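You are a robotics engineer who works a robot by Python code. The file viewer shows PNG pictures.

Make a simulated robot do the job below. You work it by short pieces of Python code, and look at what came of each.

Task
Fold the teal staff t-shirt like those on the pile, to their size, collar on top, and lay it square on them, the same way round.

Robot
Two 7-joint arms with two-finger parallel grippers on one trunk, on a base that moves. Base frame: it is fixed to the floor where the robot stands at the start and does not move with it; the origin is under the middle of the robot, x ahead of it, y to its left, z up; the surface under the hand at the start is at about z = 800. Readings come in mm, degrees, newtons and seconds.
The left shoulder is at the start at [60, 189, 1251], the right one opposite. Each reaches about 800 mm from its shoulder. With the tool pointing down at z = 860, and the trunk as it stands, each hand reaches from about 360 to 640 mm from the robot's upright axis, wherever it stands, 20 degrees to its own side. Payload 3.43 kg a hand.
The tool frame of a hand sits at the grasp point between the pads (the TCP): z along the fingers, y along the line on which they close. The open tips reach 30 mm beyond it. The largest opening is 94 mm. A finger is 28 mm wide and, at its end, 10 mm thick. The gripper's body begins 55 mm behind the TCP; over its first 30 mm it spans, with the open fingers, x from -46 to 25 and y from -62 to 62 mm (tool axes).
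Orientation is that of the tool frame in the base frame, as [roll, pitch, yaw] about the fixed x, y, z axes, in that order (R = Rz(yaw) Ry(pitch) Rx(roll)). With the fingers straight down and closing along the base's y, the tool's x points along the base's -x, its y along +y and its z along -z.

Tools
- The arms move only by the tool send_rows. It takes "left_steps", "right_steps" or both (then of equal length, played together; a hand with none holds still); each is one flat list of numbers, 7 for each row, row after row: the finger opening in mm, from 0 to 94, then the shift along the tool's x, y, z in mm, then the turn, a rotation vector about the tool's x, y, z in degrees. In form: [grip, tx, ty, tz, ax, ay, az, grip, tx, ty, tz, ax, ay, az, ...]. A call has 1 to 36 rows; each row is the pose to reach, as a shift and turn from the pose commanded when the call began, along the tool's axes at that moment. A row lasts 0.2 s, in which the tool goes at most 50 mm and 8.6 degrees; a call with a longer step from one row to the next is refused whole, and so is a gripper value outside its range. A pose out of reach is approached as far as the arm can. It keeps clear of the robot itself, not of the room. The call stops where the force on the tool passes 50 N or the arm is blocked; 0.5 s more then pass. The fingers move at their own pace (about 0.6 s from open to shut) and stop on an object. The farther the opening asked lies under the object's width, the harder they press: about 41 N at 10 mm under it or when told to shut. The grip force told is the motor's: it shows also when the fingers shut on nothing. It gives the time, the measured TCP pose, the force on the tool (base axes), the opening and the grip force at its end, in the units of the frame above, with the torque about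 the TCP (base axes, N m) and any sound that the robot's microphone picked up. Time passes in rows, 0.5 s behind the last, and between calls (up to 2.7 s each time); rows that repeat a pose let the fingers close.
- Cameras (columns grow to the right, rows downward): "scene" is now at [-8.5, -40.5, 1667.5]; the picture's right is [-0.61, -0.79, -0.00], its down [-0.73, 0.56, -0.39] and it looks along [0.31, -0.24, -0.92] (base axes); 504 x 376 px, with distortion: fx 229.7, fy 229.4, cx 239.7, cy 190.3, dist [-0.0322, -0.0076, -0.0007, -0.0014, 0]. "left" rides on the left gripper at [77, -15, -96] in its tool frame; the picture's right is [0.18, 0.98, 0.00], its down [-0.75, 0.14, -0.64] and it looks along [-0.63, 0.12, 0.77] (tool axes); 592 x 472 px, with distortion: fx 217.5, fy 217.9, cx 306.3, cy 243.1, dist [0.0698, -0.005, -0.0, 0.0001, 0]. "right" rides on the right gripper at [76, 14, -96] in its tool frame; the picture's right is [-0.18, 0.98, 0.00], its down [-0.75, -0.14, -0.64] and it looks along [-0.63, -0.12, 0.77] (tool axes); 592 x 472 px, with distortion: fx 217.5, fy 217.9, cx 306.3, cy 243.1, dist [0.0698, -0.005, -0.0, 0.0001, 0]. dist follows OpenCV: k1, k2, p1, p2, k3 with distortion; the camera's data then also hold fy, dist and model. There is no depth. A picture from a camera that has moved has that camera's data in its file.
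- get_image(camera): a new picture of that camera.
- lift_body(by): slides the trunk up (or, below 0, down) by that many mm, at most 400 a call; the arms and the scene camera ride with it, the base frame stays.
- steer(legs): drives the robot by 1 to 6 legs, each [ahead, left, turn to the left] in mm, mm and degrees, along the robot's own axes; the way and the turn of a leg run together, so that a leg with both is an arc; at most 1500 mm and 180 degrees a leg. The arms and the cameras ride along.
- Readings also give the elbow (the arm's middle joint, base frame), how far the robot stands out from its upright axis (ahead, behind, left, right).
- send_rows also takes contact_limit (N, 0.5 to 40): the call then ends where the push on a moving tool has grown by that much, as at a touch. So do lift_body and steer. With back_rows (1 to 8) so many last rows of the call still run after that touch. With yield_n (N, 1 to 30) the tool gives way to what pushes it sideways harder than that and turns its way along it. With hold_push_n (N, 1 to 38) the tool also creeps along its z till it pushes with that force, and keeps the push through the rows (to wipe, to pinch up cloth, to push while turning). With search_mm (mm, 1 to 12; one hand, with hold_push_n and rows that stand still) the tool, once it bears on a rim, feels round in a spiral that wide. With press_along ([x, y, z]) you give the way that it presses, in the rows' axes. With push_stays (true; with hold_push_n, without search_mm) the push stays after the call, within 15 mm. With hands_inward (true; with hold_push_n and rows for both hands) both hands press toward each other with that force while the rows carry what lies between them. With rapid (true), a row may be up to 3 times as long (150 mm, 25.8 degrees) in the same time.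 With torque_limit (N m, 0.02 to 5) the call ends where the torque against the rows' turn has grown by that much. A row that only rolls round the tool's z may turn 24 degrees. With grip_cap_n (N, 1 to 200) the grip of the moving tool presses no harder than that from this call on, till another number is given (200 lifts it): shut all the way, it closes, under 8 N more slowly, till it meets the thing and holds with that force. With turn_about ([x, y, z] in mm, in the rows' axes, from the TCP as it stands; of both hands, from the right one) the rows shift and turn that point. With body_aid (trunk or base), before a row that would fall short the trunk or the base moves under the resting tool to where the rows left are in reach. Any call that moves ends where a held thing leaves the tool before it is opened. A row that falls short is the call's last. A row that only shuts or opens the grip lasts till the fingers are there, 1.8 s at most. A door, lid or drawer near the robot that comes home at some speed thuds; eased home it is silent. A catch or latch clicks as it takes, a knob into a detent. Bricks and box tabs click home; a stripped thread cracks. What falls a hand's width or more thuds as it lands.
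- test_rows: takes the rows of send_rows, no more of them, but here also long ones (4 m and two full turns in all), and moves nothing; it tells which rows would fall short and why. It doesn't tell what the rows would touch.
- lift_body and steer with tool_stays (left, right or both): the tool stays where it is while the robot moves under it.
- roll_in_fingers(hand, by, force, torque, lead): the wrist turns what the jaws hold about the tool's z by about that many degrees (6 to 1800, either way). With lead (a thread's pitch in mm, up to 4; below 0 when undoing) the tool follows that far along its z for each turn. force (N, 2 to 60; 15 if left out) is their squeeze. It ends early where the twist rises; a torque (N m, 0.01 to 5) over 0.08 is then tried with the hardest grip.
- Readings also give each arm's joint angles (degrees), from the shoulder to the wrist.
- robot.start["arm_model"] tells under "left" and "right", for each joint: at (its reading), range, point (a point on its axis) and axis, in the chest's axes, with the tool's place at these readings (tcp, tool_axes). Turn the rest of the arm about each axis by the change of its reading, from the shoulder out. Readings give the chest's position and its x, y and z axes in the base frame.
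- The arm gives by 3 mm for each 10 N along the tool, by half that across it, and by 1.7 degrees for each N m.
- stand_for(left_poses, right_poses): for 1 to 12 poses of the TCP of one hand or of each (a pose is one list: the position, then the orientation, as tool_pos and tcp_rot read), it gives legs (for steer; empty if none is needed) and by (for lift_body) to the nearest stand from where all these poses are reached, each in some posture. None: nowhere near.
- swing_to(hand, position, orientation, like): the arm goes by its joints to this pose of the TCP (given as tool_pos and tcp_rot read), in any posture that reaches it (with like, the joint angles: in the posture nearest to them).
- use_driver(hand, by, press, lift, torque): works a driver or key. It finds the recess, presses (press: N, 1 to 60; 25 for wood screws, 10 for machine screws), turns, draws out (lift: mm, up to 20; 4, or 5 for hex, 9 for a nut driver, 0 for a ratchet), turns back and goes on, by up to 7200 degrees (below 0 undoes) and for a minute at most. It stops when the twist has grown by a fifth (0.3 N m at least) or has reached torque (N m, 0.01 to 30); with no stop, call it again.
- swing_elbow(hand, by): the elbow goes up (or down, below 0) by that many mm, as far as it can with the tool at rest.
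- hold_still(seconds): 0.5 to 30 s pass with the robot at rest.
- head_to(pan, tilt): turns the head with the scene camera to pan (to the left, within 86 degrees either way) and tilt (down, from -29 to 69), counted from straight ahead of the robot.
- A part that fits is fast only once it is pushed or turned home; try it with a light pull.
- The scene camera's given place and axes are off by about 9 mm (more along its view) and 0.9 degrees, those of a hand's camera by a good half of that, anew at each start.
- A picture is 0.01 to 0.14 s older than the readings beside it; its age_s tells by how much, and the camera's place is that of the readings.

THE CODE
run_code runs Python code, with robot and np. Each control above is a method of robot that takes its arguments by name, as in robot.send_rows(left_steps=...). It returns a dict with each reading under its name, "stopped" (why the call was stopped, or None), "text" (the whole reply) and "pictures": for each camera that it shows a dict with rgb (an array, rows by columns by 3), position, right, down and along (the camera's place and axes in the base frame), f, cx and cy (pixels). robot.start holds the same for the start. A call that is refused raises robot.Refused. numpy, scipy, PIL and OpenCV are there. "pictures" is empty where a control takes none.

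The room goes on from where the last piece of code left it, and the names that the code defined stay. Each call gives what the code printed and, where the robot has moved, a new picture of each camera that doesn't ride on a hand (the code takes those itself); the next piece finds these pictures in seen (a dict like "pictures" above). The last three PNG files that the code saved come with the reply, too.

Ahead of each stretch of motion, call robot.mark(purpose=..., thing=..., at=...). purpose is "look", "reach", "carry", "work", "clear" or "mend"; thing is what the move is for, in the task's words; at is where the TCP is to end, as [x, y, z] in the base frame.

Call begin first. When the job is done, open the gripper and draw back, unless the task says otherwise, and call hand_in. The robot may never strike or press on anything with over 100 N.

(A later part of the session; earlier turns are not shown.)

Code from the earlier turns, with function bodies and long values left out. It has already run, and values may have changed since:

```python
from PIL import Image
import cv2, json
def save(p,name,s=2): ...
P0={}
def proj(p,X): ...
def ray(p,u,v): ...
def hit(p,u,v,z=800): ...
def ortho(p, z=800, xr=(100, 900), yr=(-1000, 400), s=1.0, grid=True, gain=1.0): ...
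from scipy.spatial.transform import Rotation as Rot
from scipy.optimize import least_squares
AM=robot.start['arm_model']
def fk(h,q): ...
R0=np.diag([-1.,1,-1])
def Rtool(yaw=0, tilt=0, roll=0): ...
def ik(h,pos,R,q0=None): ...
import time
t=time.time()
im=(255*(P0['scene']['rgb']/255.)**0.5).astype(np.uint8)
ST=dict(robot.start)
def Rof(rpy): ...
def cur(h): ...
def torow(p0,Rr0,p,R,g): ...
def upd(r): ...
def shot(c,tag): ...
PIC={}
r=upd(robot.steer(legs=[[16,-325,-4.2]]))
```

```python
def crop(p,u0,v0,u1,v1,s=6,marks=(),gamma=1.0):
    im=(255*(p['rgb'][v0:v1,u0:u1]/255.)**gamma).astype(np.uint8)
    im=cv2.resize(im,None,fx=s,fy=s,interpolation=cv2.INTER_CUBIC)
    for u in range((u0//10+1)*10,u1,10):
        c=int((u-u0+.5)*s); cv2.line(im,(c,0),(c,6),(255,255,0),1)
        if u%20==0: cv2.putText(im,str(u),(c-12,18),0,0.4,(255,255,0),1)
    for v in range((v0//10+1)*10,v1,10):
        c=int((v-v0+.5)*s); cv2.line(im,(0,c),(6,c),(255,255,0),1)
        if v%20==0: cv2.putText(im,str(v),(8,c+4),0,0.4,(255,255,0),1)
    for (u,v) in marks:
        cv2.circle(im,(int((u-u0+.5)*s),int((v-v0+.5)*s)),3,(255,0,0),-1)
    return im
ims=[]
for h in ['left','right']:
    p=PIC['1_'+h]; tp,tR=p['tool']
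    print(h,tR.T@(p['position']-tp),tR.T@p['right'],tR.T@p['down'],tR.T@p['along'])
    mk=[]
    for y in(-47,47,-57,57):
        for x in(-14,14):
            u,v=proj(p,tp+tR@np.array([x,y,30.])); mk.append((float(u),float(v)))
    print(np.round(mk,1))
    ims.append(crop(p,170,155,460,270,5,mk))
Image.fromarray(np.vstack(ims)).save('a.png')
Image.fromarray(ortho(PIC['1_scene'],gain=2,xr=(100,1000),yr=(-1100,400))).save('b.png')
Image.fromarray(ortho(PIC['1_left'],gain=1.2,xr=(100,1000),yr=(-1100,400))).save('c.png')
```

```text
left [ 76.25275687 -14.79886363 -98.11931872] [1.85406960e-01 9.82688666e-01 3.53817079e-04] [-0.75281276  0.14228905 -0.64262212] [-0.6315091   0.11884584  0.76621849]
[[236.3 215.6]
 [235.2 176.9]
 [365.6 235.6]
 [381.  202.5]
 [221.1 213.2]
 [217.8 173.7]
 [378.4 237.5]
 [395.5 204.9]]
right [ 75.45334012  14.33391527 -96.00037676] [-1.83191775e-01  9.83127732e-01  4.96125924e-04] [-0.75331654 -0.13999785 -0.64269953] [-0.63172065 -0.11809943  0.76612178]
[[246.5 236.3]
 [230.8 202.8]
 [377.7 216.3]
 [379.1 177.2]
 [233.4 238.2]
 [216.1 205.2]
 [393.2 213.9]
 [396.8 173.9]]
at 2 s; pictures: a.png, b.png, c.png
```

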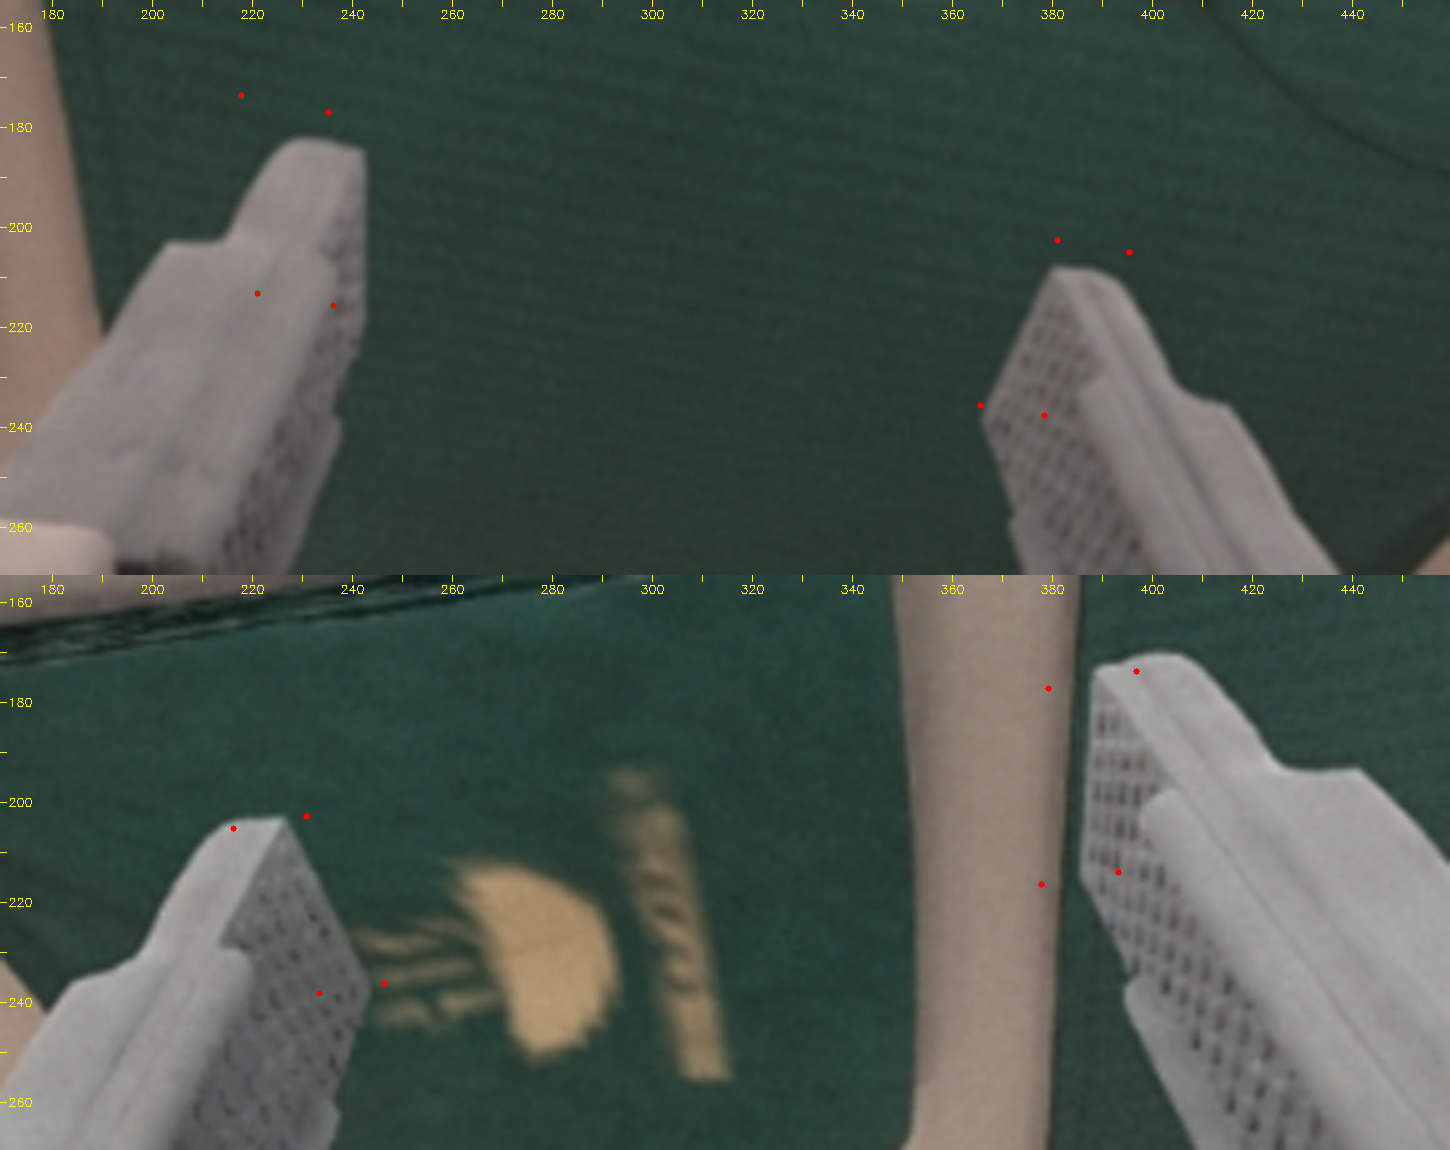

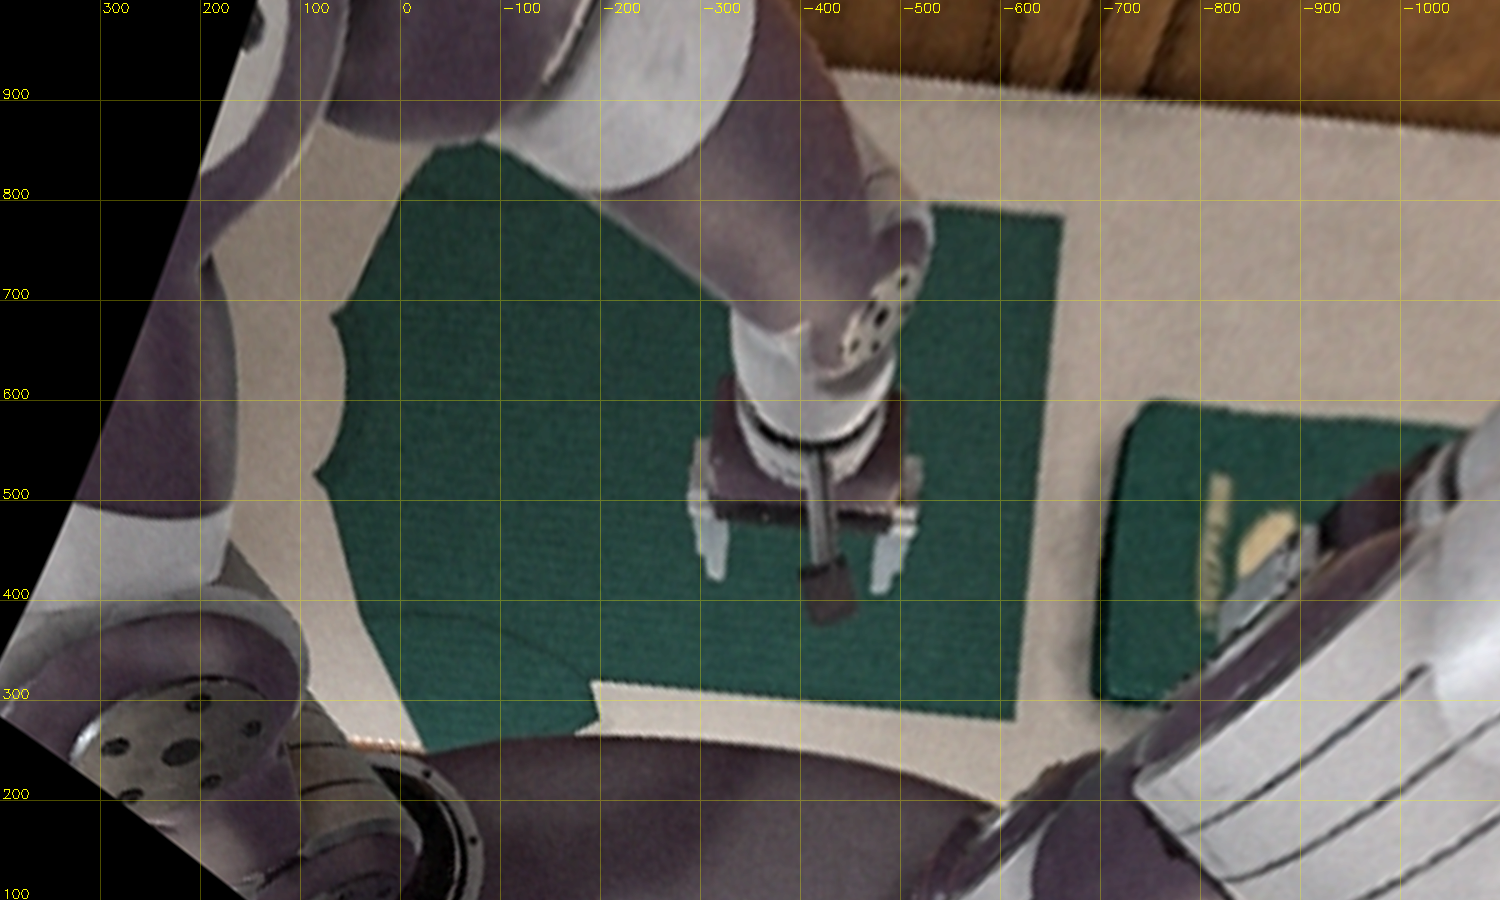

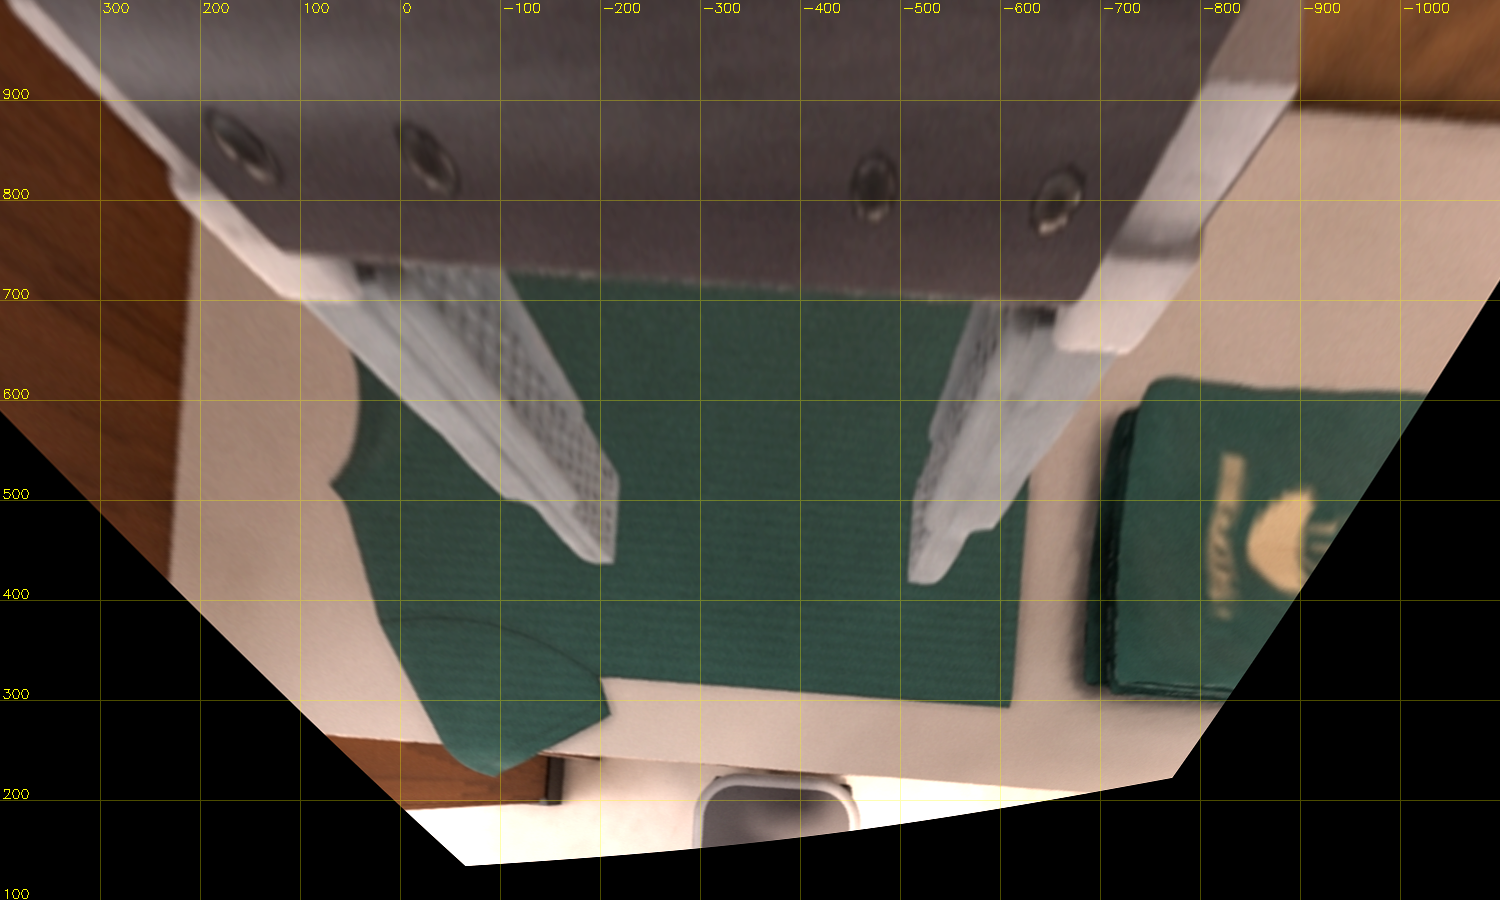

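```python
OBS=[]  # (pic, name, u, v, sigma)
def addo(tag,name,x,y,z=800,s=0.8):
    u,v=proj(PIC[tag],[x,y,z]); OBS.append((tag,name,float(u),float(v),s))
for tag,d in {
 '0_scene':dict(nap=(314,-200),nlt=(273,-208),fhem=(775,-671),fap=(819,-249),flt=(860,-264),tc=(277,264),fneck=(680,61)),
 '0_left':dict(nap=(324,-194),nlt=(287,-206),fhem=(788,-653),nneck=(517,74),fneck=(671,62),nsh=(381,27),tc=(281,249)),
 '0_right':dict(nap=(301,-194),nlt=(263,-204),nhem=(270,-614),nneck=(500,83),fneck=(649,66),P_txt=(526,-844)),
 '1_scene':dict(nap=(319,-191),nlt=(280,-200),nhem=(280,-615),fhem=(785,-664),nneck=(525,87),fneck=(683,71),P_txt=(524,-819)),
 '1_left':dict(nap=(323,-200),nlt=(286,-211),nhem=(292,-610),nneck=(516,71),nsh=(377,19),P_txt=(545,-833)),
 '1_right':dict(nhem=(270,-608.6),P_txt=(530,-793))}.items():
    for n,(x,y) in d.items(): addo(tag,n,x,y)
FING={'left':[((14,-47),(242.5,184.5)),((-14,-47),(243,218)),((14,47),(380,208)),((-14,47),(366,238.5))],
      'right':[((14,-47),(226.5,203)),((-14,-47),(243.5,236.5)),((14,47),(388,172.5)),((-14,47),(385.5,214.5))]}
SCR={'left':[(200,295),(261.5,301),(393.5,316),(445.5,323)],'right':[(130,360),(202,350),(392,331),(487.5,325)]}
CAL={c:np.zeros(6) for c in['scene','left','right']}
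def corr(p,c6=None,b3=None,t3=None):
    c6=CAL[p['cam']] if c6 is None else c6
    Rc=np.stack([p['right'],p['down'],p['along']],1)
    pos=p['position']+Rc@c6[:3]; Rc=Rc@Rot.from_rotvec(c6[3:],degrees=True).as_matrix()
    if t3 is not None: pos=pos+t3
    if b3 is not None:
        o=np.array([p['base'][0],p['base'][1],0]); Rz=Rot.from_euler('z',b3[2],degrees=True).as_matrix()
        pos=o+Rz@(pos-o)+[b3[0],b3[1],0]; Rc=Rz@Rc
    q=dict(p); q['position']=pos; q['right'],q['down'],q['along']=Rc.T
    return q
def bundle(ref,standof,zt=None,verbose=True):
    names=sorted({o[1] for o in OBS}); tags=sorted({o[0] for o in OBS})
    stands=sorted({standof(t) for t in tags}-{ref}); htags=[t for t in tags if not t.endswith('scene')]
    x0=[np.zeros(18),[800.,25,20,40,-57,14,30],np.zeros(3*len(stands)),np.zeros(3*len(htags))]
    for n in names:
        o=[o for o in OBS if o[1]==n][0]; x0.append(hit(PIC[o[0]],o[2],o[3],845 if n.startswith('P_') else 800))
    x0=np.concatenate(x0)
    def un(x):
        C={c:x[6*i:6*i+6] for i,c in enumerate(['scene','left','right'])}; g=x[18:25]; k=25
        B={s:x[k+3*i:k+3*i+3] for i,s in enumerate(stands)}; B[ref]=np.zeros(3); k+=3*len(stands)
        T={s:x[k+3*i:k+3*i+3] for i,s in enumerate(htags)}; k+=3*len(htags)
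        X={n:x[k+3*i:k+3*i+3] for i,n in enumerate(names)}
        return C,g,B,T,X
    def f(x):
        C,g,B,T,X=un(x); r=[]
        Q={t:corr(PIC[t],C[PIC[t]['cam']],B[standof(t)],T.get(t)) for t in tags}
        for t,n,u,v,s in OBS:
            a,b=proj(Q[t],X[n]); r+=[(a-u)/s,(b-v)/s]
        for h in['left','right']:
            p=PIC['1_'+h]; q=corr(p,C[h]); tp,tR=p['tool']
            for (fx,fy),(u,v) in FING[h]:
                a,b=proj(q,tp+tR@np.array([np.sign(fx)*g[5],fy,g[6]])); r+=[(a-u)/0.8,(b-v)/0.8]
            for yy,(u,v) in zip([-g[3],-g[2],g[2],g[3]],SCR[h]):
                a,b=proj(q,tp+tR@np.array([g[1],yy,g[4]])); r+=[(a-u)/1.5,(b-v)/1.5]
        r+=[(g[0]-(800 if zt is None else zt))/(8 if zt is None else 1.5),(g[1]-25)/2,(g[4]+57)/8,(g[5]-14)/1,(g[6]-30)/1]
        r+=list(C['scene']/[7,7,15,.7,.7,.7])+list(C['left']/[4,4,10,.5,.5,.5])+list(C['right']/[4,4,10,.5,.5,.5])
        for s in stands: r+=list(B[s]/[5,5,.4])
        for s in htags: r+=list(T[s]/2.5)
        for n in names:
            r.append((X[n][2]-g[0]-1)/0.5 if not n.startswith('P_') else (X[n][2]-845)/40)
        return np.array(r,float)
    s=least_squares(f,x0,loss='soft_l1',f_scale=2,max_nfev=30); C,g,B,T,X=un(s.x)
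    if verbose:
        print('cost',s.cost,'g',g.round(1))
        for d in(C,B,T,X): print({k:v.round(1).tolist() for k,v in d.items()})
        print('max res',np.abs(s.fun).max().round(1),np.round(s.fun[2*len(OBS):2*len(OBS)+32],1))
    return C,g,B,T,X
STAND={'0':0,'1':1}
standof=lambda t:STAND[t.split('_')[0]]
C,g,B,T,X=bundle(1,standof); CAL.update(C)
```

```text
cost 15.29746958024996 g [796.9  23.1  21.6  39.4 -62.8  13.5  29.8]
{'scene': [-1.4, 0.3, 21.1, 0.0, -0.0, -0.8], 'left': [-2.8, -0.8, -7.6, 0.5, 0.2, 0.4], 'right': [-1.1, -2.2, 10.8, -0.6, -0.1, 0.4]}
{0: [-0.5, -0.9, 0.2], 1: [0.0, 0.0, 0.0]}
{'0_left': [-2.9, 0.3, 0.3], '0_right': [2.9, -0.8, 1.2], '1_left': [-2.4, 0.6, -1.5], '1_right': [2.1, -0.1, 0.8]}
{'P_txt': [496.2, -787.9, 844.0], 'fap': [809.0, -239.0, 797.9], 'fhem': [776.1, -654.2, 797.9], 'flt': [849.3, -252.9, 797.9], 'fneck': [664.2, 61.8, 797.9], 'nap': [314.0, -198.3, 797.8], 'nhem': [281.1, -613.0, 797.9], 'nlt': [276.1, -209.1, 797.9], 'nneck': [511.0, 75.5, 797.9], 'nsh': [371.1, 26.1, 797.8], 'tc': [270.4, 253.6, 797.9]}
max res 2.0 [ 0.1  0.6 -0.3  2.  -0.  -0.2  0.1 -0.8 -0.2  0.2 -0.1  0.   0.3 -0.3
  0.  -0.7  0.2 -1.   0.3  0.1  0.1  0.4  0.1 -0.6 -0.1 -0.2 -0.   0.3
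 -0.3  0.3 -0.1  0. ]
at 2 s; pictures: none, as the robot has not moved
```

```python
ZT=797.
TH=-4.75; O=np.array([528.6,-633.6,0.])
def setframe(o,th):
    global O,TH,EV,EU
    O=np.array([o[0],o[1],0.]);TH=th
    EV=np.array([np.cos(np.radians(th)),np.sin(np.radians(th)),0]); EU=np.array([-EV[1],EV[0],0])
setframe(O,TH)
def W(v,u,z): 
    v,u,z=[np.asarray(a,float)[...,None] for a in (v,u,z)]
    return O+v*EV+u*EU+z*np.array([0,0,1.])
def S(p): d=np.asarray(p)-O; return np.array([d@EV,d@EU,d[2]])
def sortho(p,z=None,vr=(-400,400),ur=(-500,800),s=1.1,gain=1.3,step=50,raw=False,gamma=1.0):
    z=ZT+1 if z is None else z
    q=p if raw else corr(p)
    vs=vr[1]-(np.arange(int((vr[1]-vr[0])*s)))/s; us=ur[1]-(np.arange(int((ur[1]-ur[0])*s)))/s
    V,U=np.meshgrid(vs,us,indexing='ij')
    a,b=proj(q,W(V,U,np.full_like(V,z)))
    im=cv2.remap(p['rgb'],a.astype(np.float32),b.astype(np.float32),cv2.INTER_CUBIC)
    im=np.clip(255*(im/255.)**gamma*gain,0,255).astype(np.uint8)
    if step:
        ov=im.copy()
        vv=range(int(np.ceil(vr[0]/step)*step),int(vr[1]),step); uu=range(int(np.ceil(ur[0]/step)*step),int(ur[1]),step)
        for x in vv: r=int(round((vr[1]-x)*s)); cv2.line(ov,(0,r),(im.shape[1],r),(255,255,0),1)
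        for y in uu: c=int(round((ur[1]-y)*s)); cv2.line(ov,(c,0),(c,im.shape[0]),(255,255,0),1)
        im=cv2.addWeighted(im,0.8,ov,0.2,0)
        for x in vv: cv2.putText(im,str(x),(2,int((vr[1]-x)*s)-2),0,0.4,(255,255,0),1)
        for y in uu: cv2.putText(im,str(y),(int((ur[1]-y)*s)+2,12),0,0.4,(255,255,0),1)
    return im
def sv(im,n): Image.fromarray(im).save(n)
for n in X: print(n,S(X[n]).round(0))
print('robot',S([8.1,-327.9,0]))
sv(np.hstack([sortho(PIC['1_right'],z=844,vr=(-250,150),ur=(-480,0),s=1.6),sortho(PIC['0_right'],z=844,vr=(-250,150),ur=(-480,0),s=1.6)]),'a.png')
sv(np.hstack([sortho(PIC['0_left'],vr=(-420,0),ur=(350,750),s=1.8),sortho(PIC['1_left'],vr=(-420,0),ur=(350,750),s=1.8)]),'b.png')
sv(sortho(PIC['0_scene'],vr=(-400,450),ur=(-300,900),gain=2,s=1.2),'c.png')
```

```text
P_txt [ -20. -156.  844.]
fap [247. 417. 798.]
fhem [248.  -0. 798.]
flt [288. 406. 798.]
fneck [ 78. 704. 798.]
nap [-250.  416.  798.]
nhem [-248.    0.  798.]
nlt [-287.  402.  798.]
nneck [-76. 705. 798.]
nsh [-212.  644.  798.]
tc [-331.  863.  798.]
robot [-544.02681309  261.5484021     0.        ]
at 2 s; pictures: a.png, b.png, c.png
```

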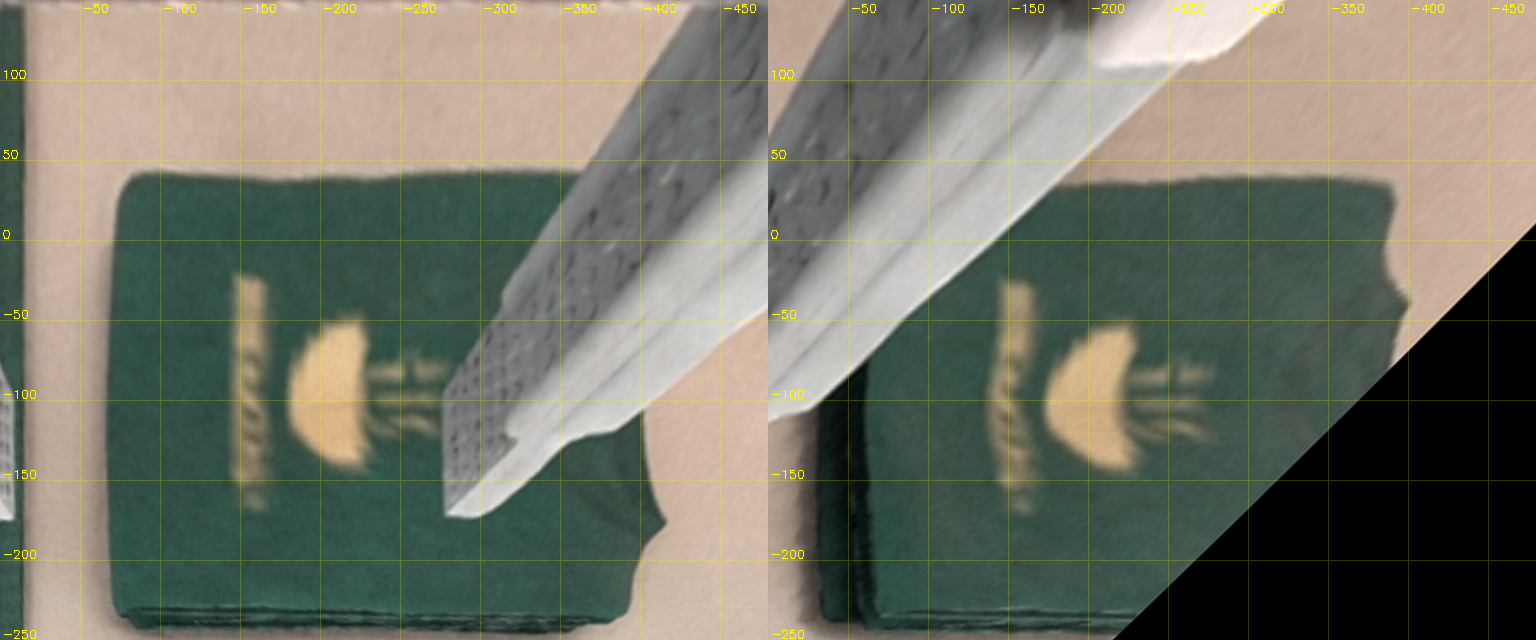

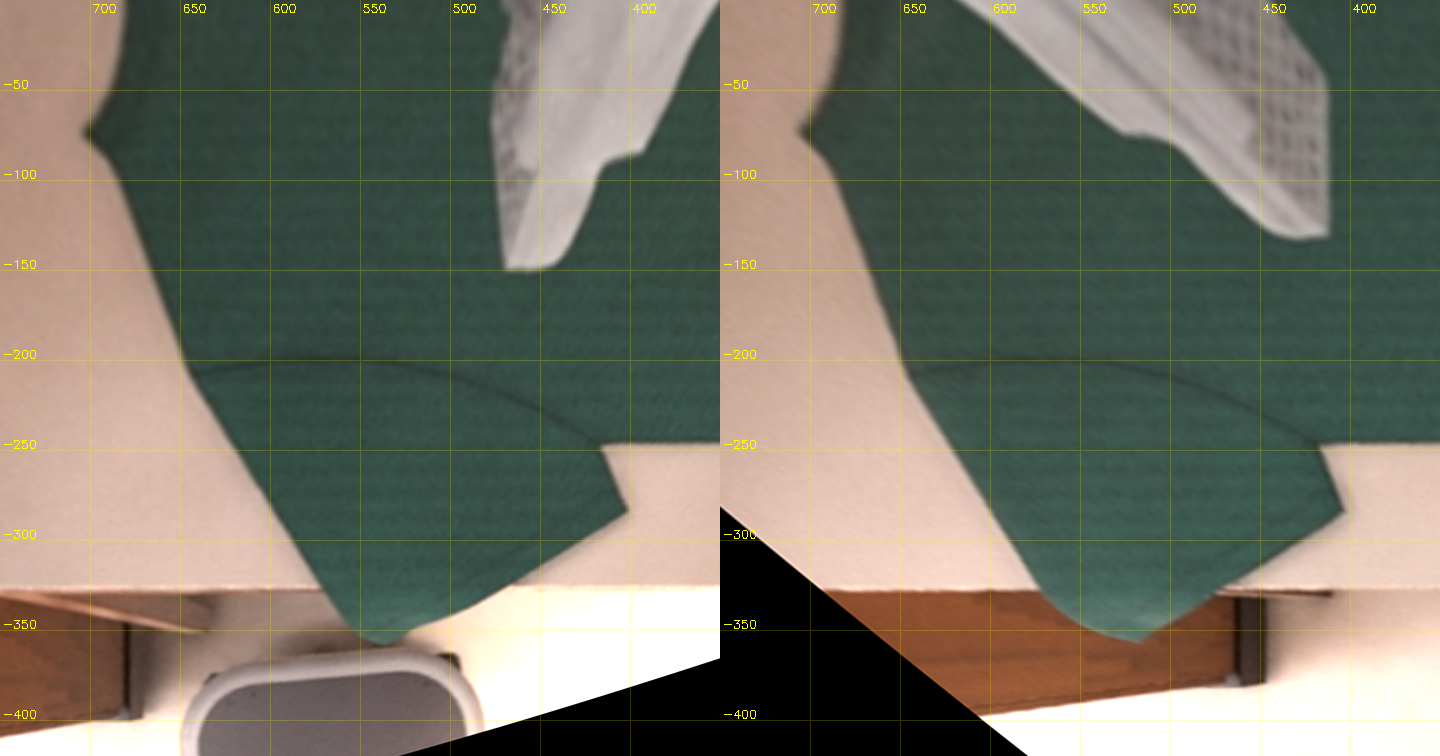

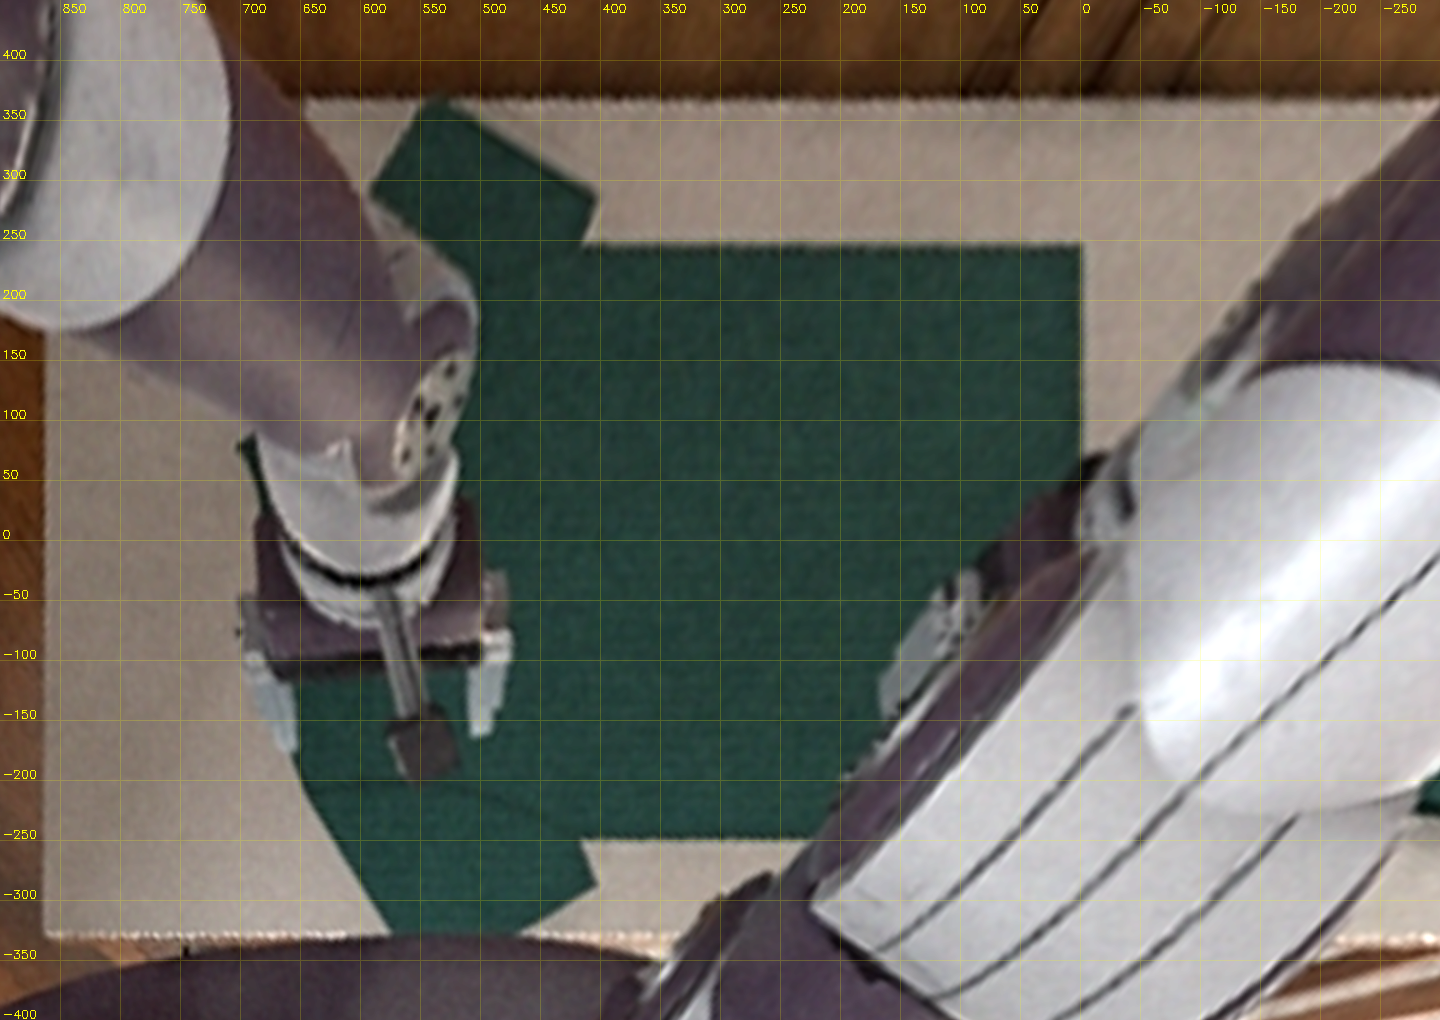

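```python
from scipy.interpolate import CubicSpline, PchipInterpolator
from scipy.spatial.transform import Slerp
def curve(h,wps,g0=None):
    # wps: list of (pos,R,grip); returns function of s in 0..1 (waypoints evenly by chord), and length
    p0,Rr=cur(h); g0=ST[h+'_grip_width'] if g0 is None else g0
    P=np.array([p0]+[w[0] for w in wps]); Rs=[Rr]+[w[1] for w in wps]; G=[g0]+[w[2] for w in wps]
    d=np.maximum(np.linalg.norm(np.diff(P,axis=0),axis=1),[5.2*np.degrees(Rot.from_matrix(a.T@b).magnitude()) for a,b in zip(Rs[:-1],Rs[1:])])+1e-3
    t=np.r_[0,np.cumsum(d)]; L=t[-1]; t/=L
    cs=PchipInterpolator(t,P) if len(P)>2 else (lambda s:P[0]+(P[1]-P[0])*s)
    sl=Slerp(t,Rot.from_matrix(Rs))
    return (lambda s:(cs(s),sl(np.clip(s,0,1)).as_matrix(),np.interp(s,t,G))),L
def ease(n,a=0.25):
    t=(np.arange(n)+.5)/n; w=np.minimum(1,np.minimum(t,1-t)/a+0.12); return np.cumsum(w)/w.sum()
CMD={}
def mkrows(h,poses):
    p0,Rr=CMD.get(h,cur(h)); rows=[]
    for p,R,g in poses: rows+=torow(p0,Rr,np.asarray(p,float),R,np.clip(g,0,94))
    return rows
def plan(step=38,n=None,**hands):
    cv={h:curve(h,w,GC.get(h)) for h,w in hands.items()}
    L=max(c[1] for c in cv.values()); n=n or max(2,int(np.ceil(L/step/0.8)))
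    return {h:[c[0](s) for s in ease(n)] for h,c in cv.items()}
GC={}
def brief(r):
    print('t',r.get('time_s'),'stopped',r.get('stopped'))
    for h in['left','right']:
        print(h,'S',S(r[h+'_tool_pos']).round(1),'rot',r[h+'_tcp_rot'],'F',r[h+'_force'],'w',r[h+'_grip_width'],'gf',r[h+'_grasp_force'],'q',r[h+'_joint angles'])
    known=('time_s','left_','right_','trunk','robot x','stands','chest','head')
    for l in r['text'].split('\n'):
        if not l.startswith(known): print('  >',l)
    print('base',r['robot x, y, heading'],'chest',r['chest position'])
def test(pl):
    return robot.test_rows(**{h+'_steps':mkrows(h,p) for h,p in pl.items()})['text']
def go(pl,**kw):
    r=upd(robot.send_rows(**{h+'_steps':mkrows(h,p) for h,p in pl.items()},**kw))
    for h in pl: GC[h]=float(pl[h][-1][2])
    brief(r); return r
RV=Rtool(TH)
pl=plan(left=[(W(-262,420,1020),RV,70),(W(-312,525,885),RV,46)],right=[(W(-245,-10,990),RV,70),(W(-235,30,885),RV,46)])
t=test(pl); print(len(pl['left']),t)
if 'every row' in t:
    robot.mark(purpose='reach',thing='teal staff t-shirt (near sleeve and hem corner)',at=W(-316,525,828).tolist())
    go(pl); STAND['2']=1
    for c in ['scene','left','right']: shot(c,'2')
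    sv(np.hstack([sortho(PIC['2_left'],vr=(-420,-120),ur=(350,700),s=2,step=25),sortho(PIC['2_right'],vr=(-350,-50),ur=(-150,200),s=2,step=25)]),'a.png')
    sv(np.hstack([PIC['2_left']['rgb'],PIC['2_right']['rgb']]),'b.png')
    sv(sortho(PIC['2_scene'],vr=(-400,450),ur=(-500,800),gain=2,s=1.1),'c.png')
```

```text
14 every row is in reach
t 6.4 stopped None
left S [-315.8  526.7  886.1] rot [179.9, 0.2, 175.1] F [0.2, -0.4, 0.1] w 47.0 gf 0.1 q [23.0, -0.3, 95.2, 85.0, -1.9, -0.1, -21.9]
right S [-238.5   32.3  887.3] rot [-179.9, 0.3, 175.2] F [0.1, 0.1, 0.4] w 47.0 gf 0.1 q [9.9, 22.6, 67.3, 91.2, 2.8, -1.3, -12.0]
  > left joints allow a turn about the tool's z of: [310.0, -360.0]
  > right joints allow a turn about the tool's z of: [340.0, -320.0]
base [8.0, -327.9, -4.0] chest [4.2, -328.2, 1250.3]
at 6 s; pictures: scene, a.png, b.png, c.png
```

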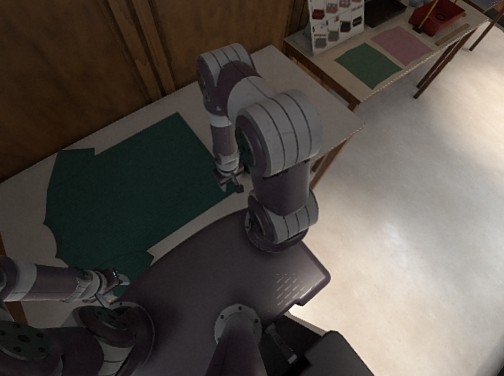

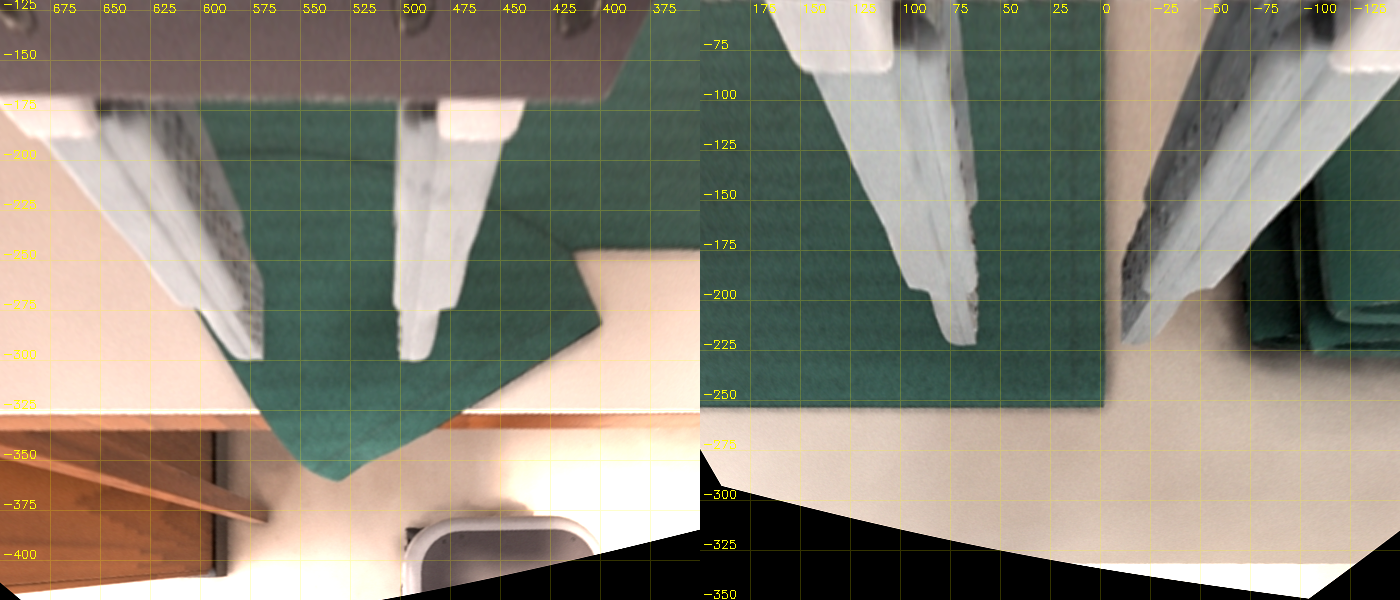

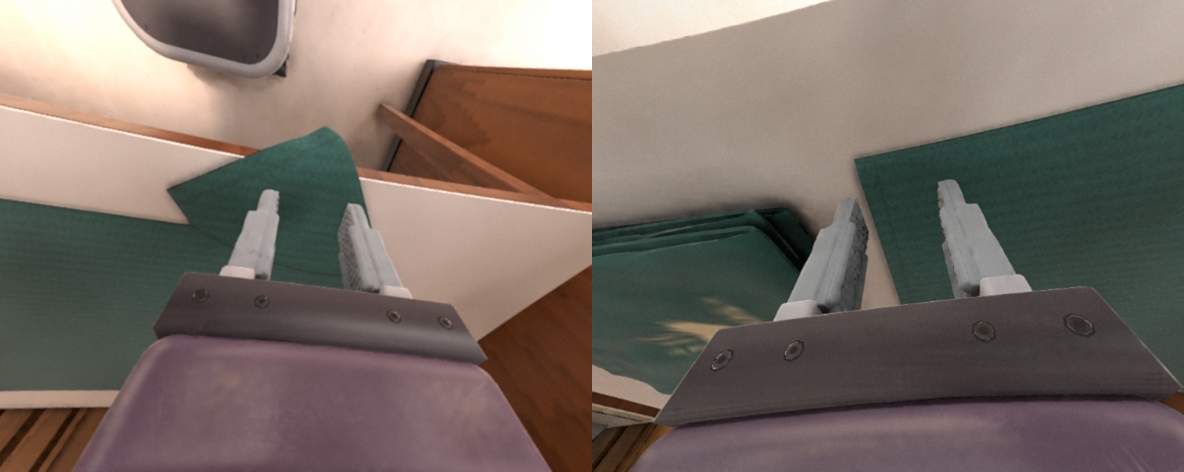

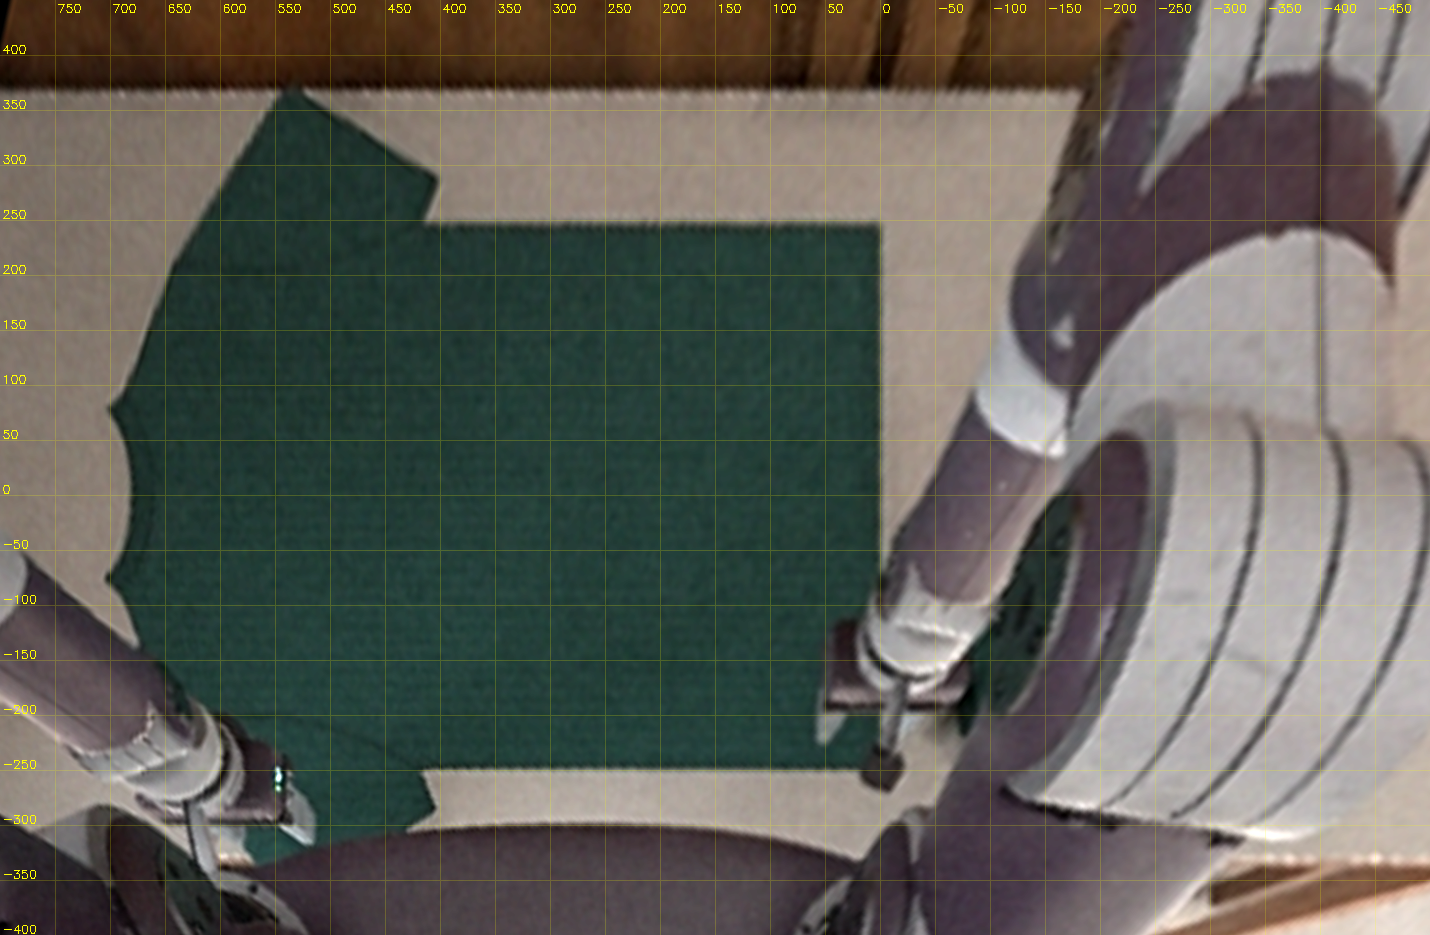

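```python
pl=plan(step=22,left=[(W(-314,524,835),RV,46)],right=[(W(-240,29,835),RV,46)])
go(pl)
r=upd(robot.send_rows(left_steps=[46,0,0,0,0,0,0]*5,right_steps=[46,0,0,0,0,0,0]*5,hold_push_n=7)); brief(r)
STAND['3']=1
for c in ['left','right']: shot(c,'3')
sv(np.hstack([crop(PIC['3_left'],150,60,460,330,2),crop(PIC['3_right'],150,60,460,330,2)]),'b.png')
```

```text
t 7.9 stopped None
left S [-312.   524.4  833.6] rot [-179.8, -0.5, 175.2] F [-0.2, -0.4, 0.9] w 44.0 gf 0.3 q [22.1, 23.1, 85.2, 81.3, -0.1, -9.1, -22.7]
right S [-238.2   29.   834.1] rot [-179.8, -0.3, 175.3] F [0.0, 0.1, -0.3] w 47.0 gf 0.2 q [10.7, 37.1, 63.3, 86.1, 2.1, -6.4, -12.1]
  > left joints allow a turn about the tool's z of: [160.0, -200.0]
  > right joints allow a turn about the tool's z of: [340.0, -320.0]
base [8.0, -327.9, -4.0] chest [7.4, -328.0, 1248.0]
t 10.1 stopped None
left S [-312.3  523.9  832.8] rot [180.0, -0.2, 175.5] F [-0.1, -0.4, 5.8] w 44.0 gf 0.8 q [22.0, 23.2, 85.5, 81.0, 0.1, -9.5, -22.5]
right S [-238.4   28.8  829.6] rot [-179.7, -0.1, 175.1] F [0.6, 0.5, 7.2] w 44.1 gf 1.0 q [10.6, 38.2, 63.3, 85.4, 2.8, -6.8, -12.6]
  > left joints allow a turn about the tool's z of: [150.0, -200.0]
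  > right joints allow a turn about the tool's z of: [340.0, -320.0]
base [8.1, -327.9, -4.0] chest [7.0, -328.0, 1248.0]
at 10 s; pictures: scene, b.png
```

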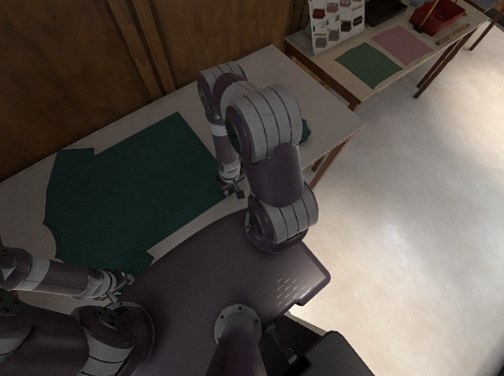

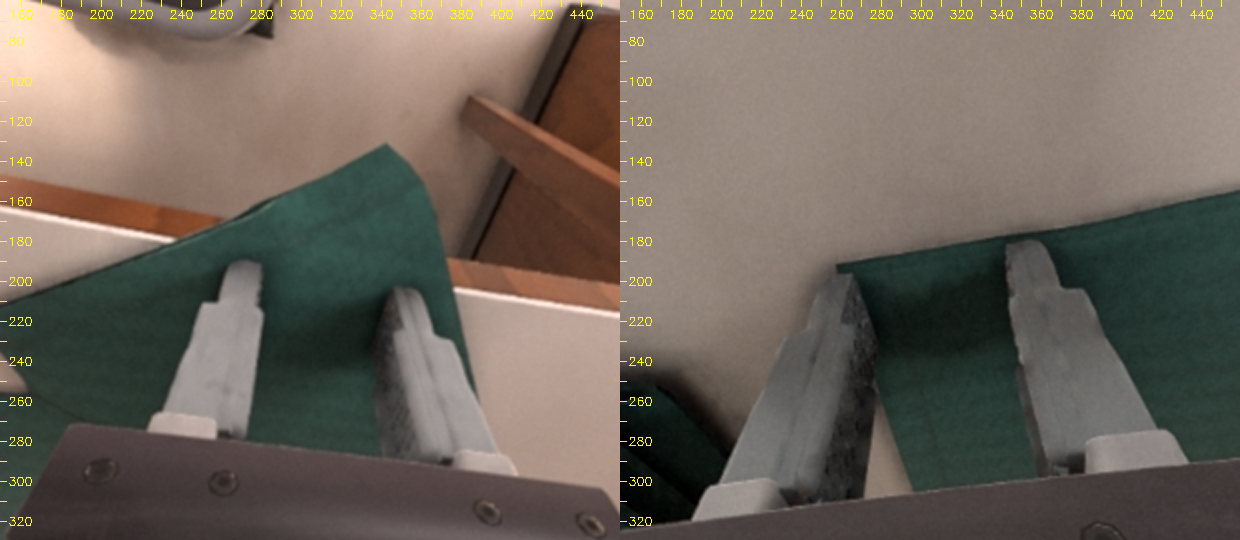

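```python
def pinch(w0,dl=None,dr=None,force=7,rate=5):
    gs=list(np.arange(w0-rate,9,-rate))+[5,0,0,0]
    kw={}
    for h,d in(('left',dl),('right',dr)):
        if d is None: continue
        rows=[]
        for g in gs:
            f=min(1,(w0-g)/(w0-4)); rows+=[float(g),float(d[0]*f),float(d[1]*f),0,0,0,0]
        kw[h+'_steps']=rows; GC[h]=0.
    r=upd(robot.send_rows(hold_push_n=force,**kw)); brief(r); return r
robot.mark(purpose='work',thing='teal staff t-shirt (pinch the near side)',at=W(-312,508,832).tolist())
pinch(44,(0,-16),(0,16))
STAND['4']=1
for c in ['left','right']: shot(c,'4')
sv(np.hstack([crop(PIC['4_left'],150,60,460,330,2),crop(PIC['4_right'],150,60,460,330,2)]),'b.png')
```

```text
t 17.5 stopped None
left S [-312.4  508.2  832.9] rot [-179.8, 0.2, 175.3] F [0.9, 0.0, 4.3] w 3.6 gf 41.0 q [17.7, 22.8, 86.2, 81.8, -1.2, -10.9, -17.1]
right S [-238.1   44.8  829.7] rot [-179.6, -0.1, 175.3] F [-0.1, 0.1, 8.2] w 5.9 gf 7.7 q [6.9, 37.9, 63.7, 85.5, 3.3, -7.1, -9.6]
  > left joints allow a turn about the tool's z of: [160.0, -190.0]
  > right joints allow a turn about the tool's z of: [340.0, -160.0]
base [8.0, -327.9, -4.0] chest [6.8, -327.7, 1248.0]
at 18 s; pictures: scene, b.png
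```

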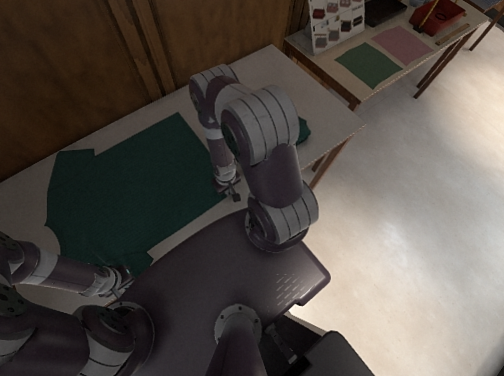

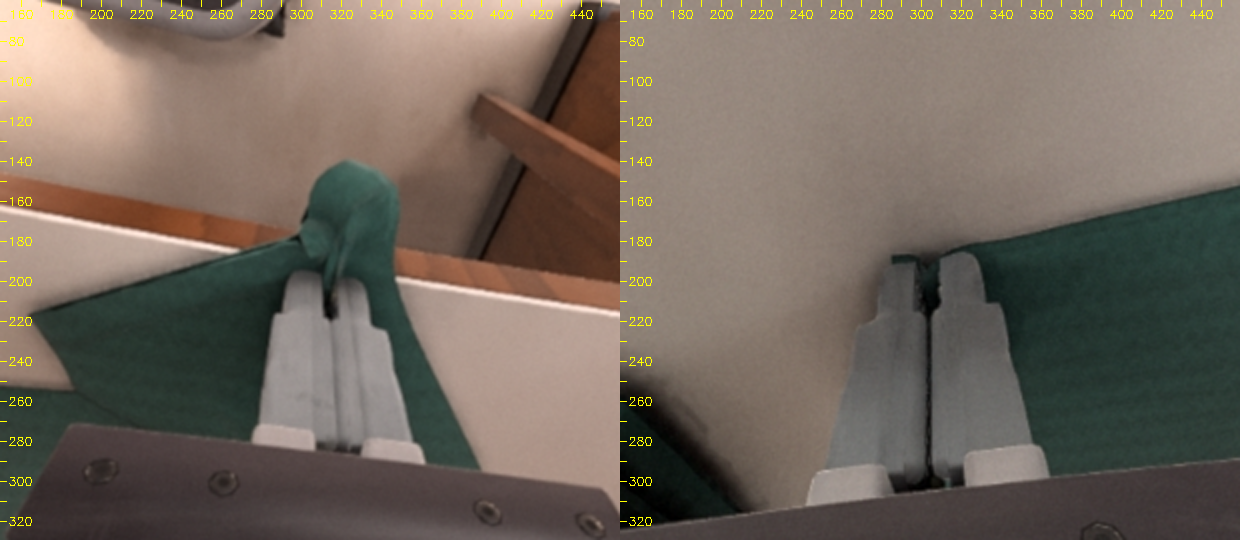

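```python
def tip(h): p,R=cur(h); return S(p+30*R[:,2])
def pose(v,u,z,R,g): return (W(v,u,z)-30*R[:,2],R,g)
def arc(h,v1,u1,z1,H,t0,t1,n,lead=2):
    v0,u0,z0=tip(h); out=[pose(v0,u0,z0,Rtool(TH,t0),0)]*lead
    for s in ease(n,0.2):
        a=np.pi*s; f=0.75*(1-np.cos(a))/2+0.25*s
        out.append(pose(v0+(v1-v0)*f,u0+(u1-u0)*s,z0+(z1-z0)*s+H*np.sin(a),Rtool(TH,t0+(t1-t0)*s),0))
    return out
print(tip('left'),tip('right'))
pl=dict(left=arc('left',-12,514,822,125,0,-8,18,1),right=arc('right',-95,45,817,60,0,-15,18,1))
t=test(pl); print(t)
if 'every row' in t:
    robot.mark(purpose='work',thing='teal staff t-shirt (fold the near side in)',at=pl['left'][-1][0].tolist())
    go(pl); STAND['5']=1
    for c in ['scene','left','right']: shot(c,'5')
    sv(np.hstack([PIC['5_left']['rgb'],PIC['5_right']['rgb']]),'b.png')
    sv(sortho(PIC['5_scene'],vr=(-400,450),ur=(-200,800),gain=2.2,s=1.3),'c.png')
    sv(np.hstack([sortho(PIC['5_left'],vr=(-250,100),ur=(350,750),s=1.8,step=25),sortho(PIC['5_right'],vr=(-250,100),ur=(-100,300),s=1.8,step=25)]),'a.png')
```

```text
[-312.24943188  508.0752194   802.90036554] [-238.18272573   44.62533767  799.70077677]
left hand would fall short: row 8, 9, 10, 11, 12, 13, 14, 15, 16, 17, 18, 19 (row 8: the arm can't take that pose from this posture; short by 5.0 mm and 0.0 degrees; another posture of the arm reaches the last pose; with body_aid the robot looks for a place from which the rows are in reach)
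at 18 s; pictures: scene
```

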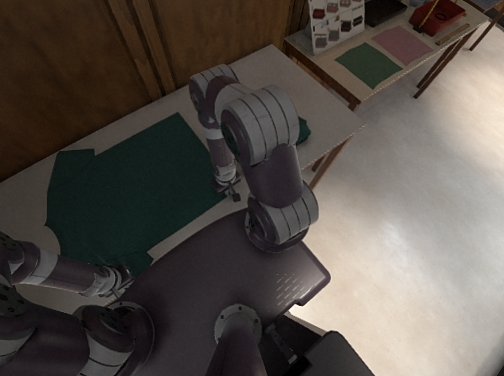

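```python
pl=dict(left=arc('left',-12,514,822,125,0,0,18,1),right=arc('right',-95,45,817,60,0,-15,18,1))
t=test(pl); print(t)
if 'every row' in t:
    robot.mark(purpose='work',thing='teal staff t-shirt (fold the near side in)',at=pl['left'][-1][0].tolist())
    go(pl); STAND['5']=1
    for c in ['scene','left','right']: shot(c,'5')
    sv(np.hstack([PIC['5_left']['rgb'],PIC['5_right']['rgb']]),'b.png')
    sv(sortho(PIC['5_scene'],vr=(-400,450),ur=(-200,800),gain=2.2,s=1.3),'c.png')
    sv(np.hstack([sortho(PIC['5_left'],vr=(-250,100),ur=(350,750),s=1.8,step=25),sortho(PIC['5_right'],vr=(-250,100),ur=(-100,300),s=1.8,step=25)]),'a.png')
```

```text
every row is in reach
t 22.1 stopped None
left S [-11.7 514.1 848.7] rot [180.0, -0.3, 175.3] F [-0.5, -0.2, 1.3] w 3.5 gf 41.1 q [7.0, 65.8, 34.4, 44.6, -0.1, 35.4, -7.5]
right S [-87.6  45.2 843. ] rot [179.6, -15.0, 175.3] F [0.1, 0.2, 0.2] w 5.9 gf 7.5 q [4.4, 62.6, 36.3, 53.7, -0.9, 42.2, -3.0]
  > left joints allow a turn about the tool's z of: [160.0, -180.0]
  > right joints allow a turn about the tool's z of: [170.0, -170.0]
base [8.0, -327.9, -4.0] chest [9.0, -328.4, 1252.5]
at 22 s; pictures: scene, b.png, c.png, a.png
```

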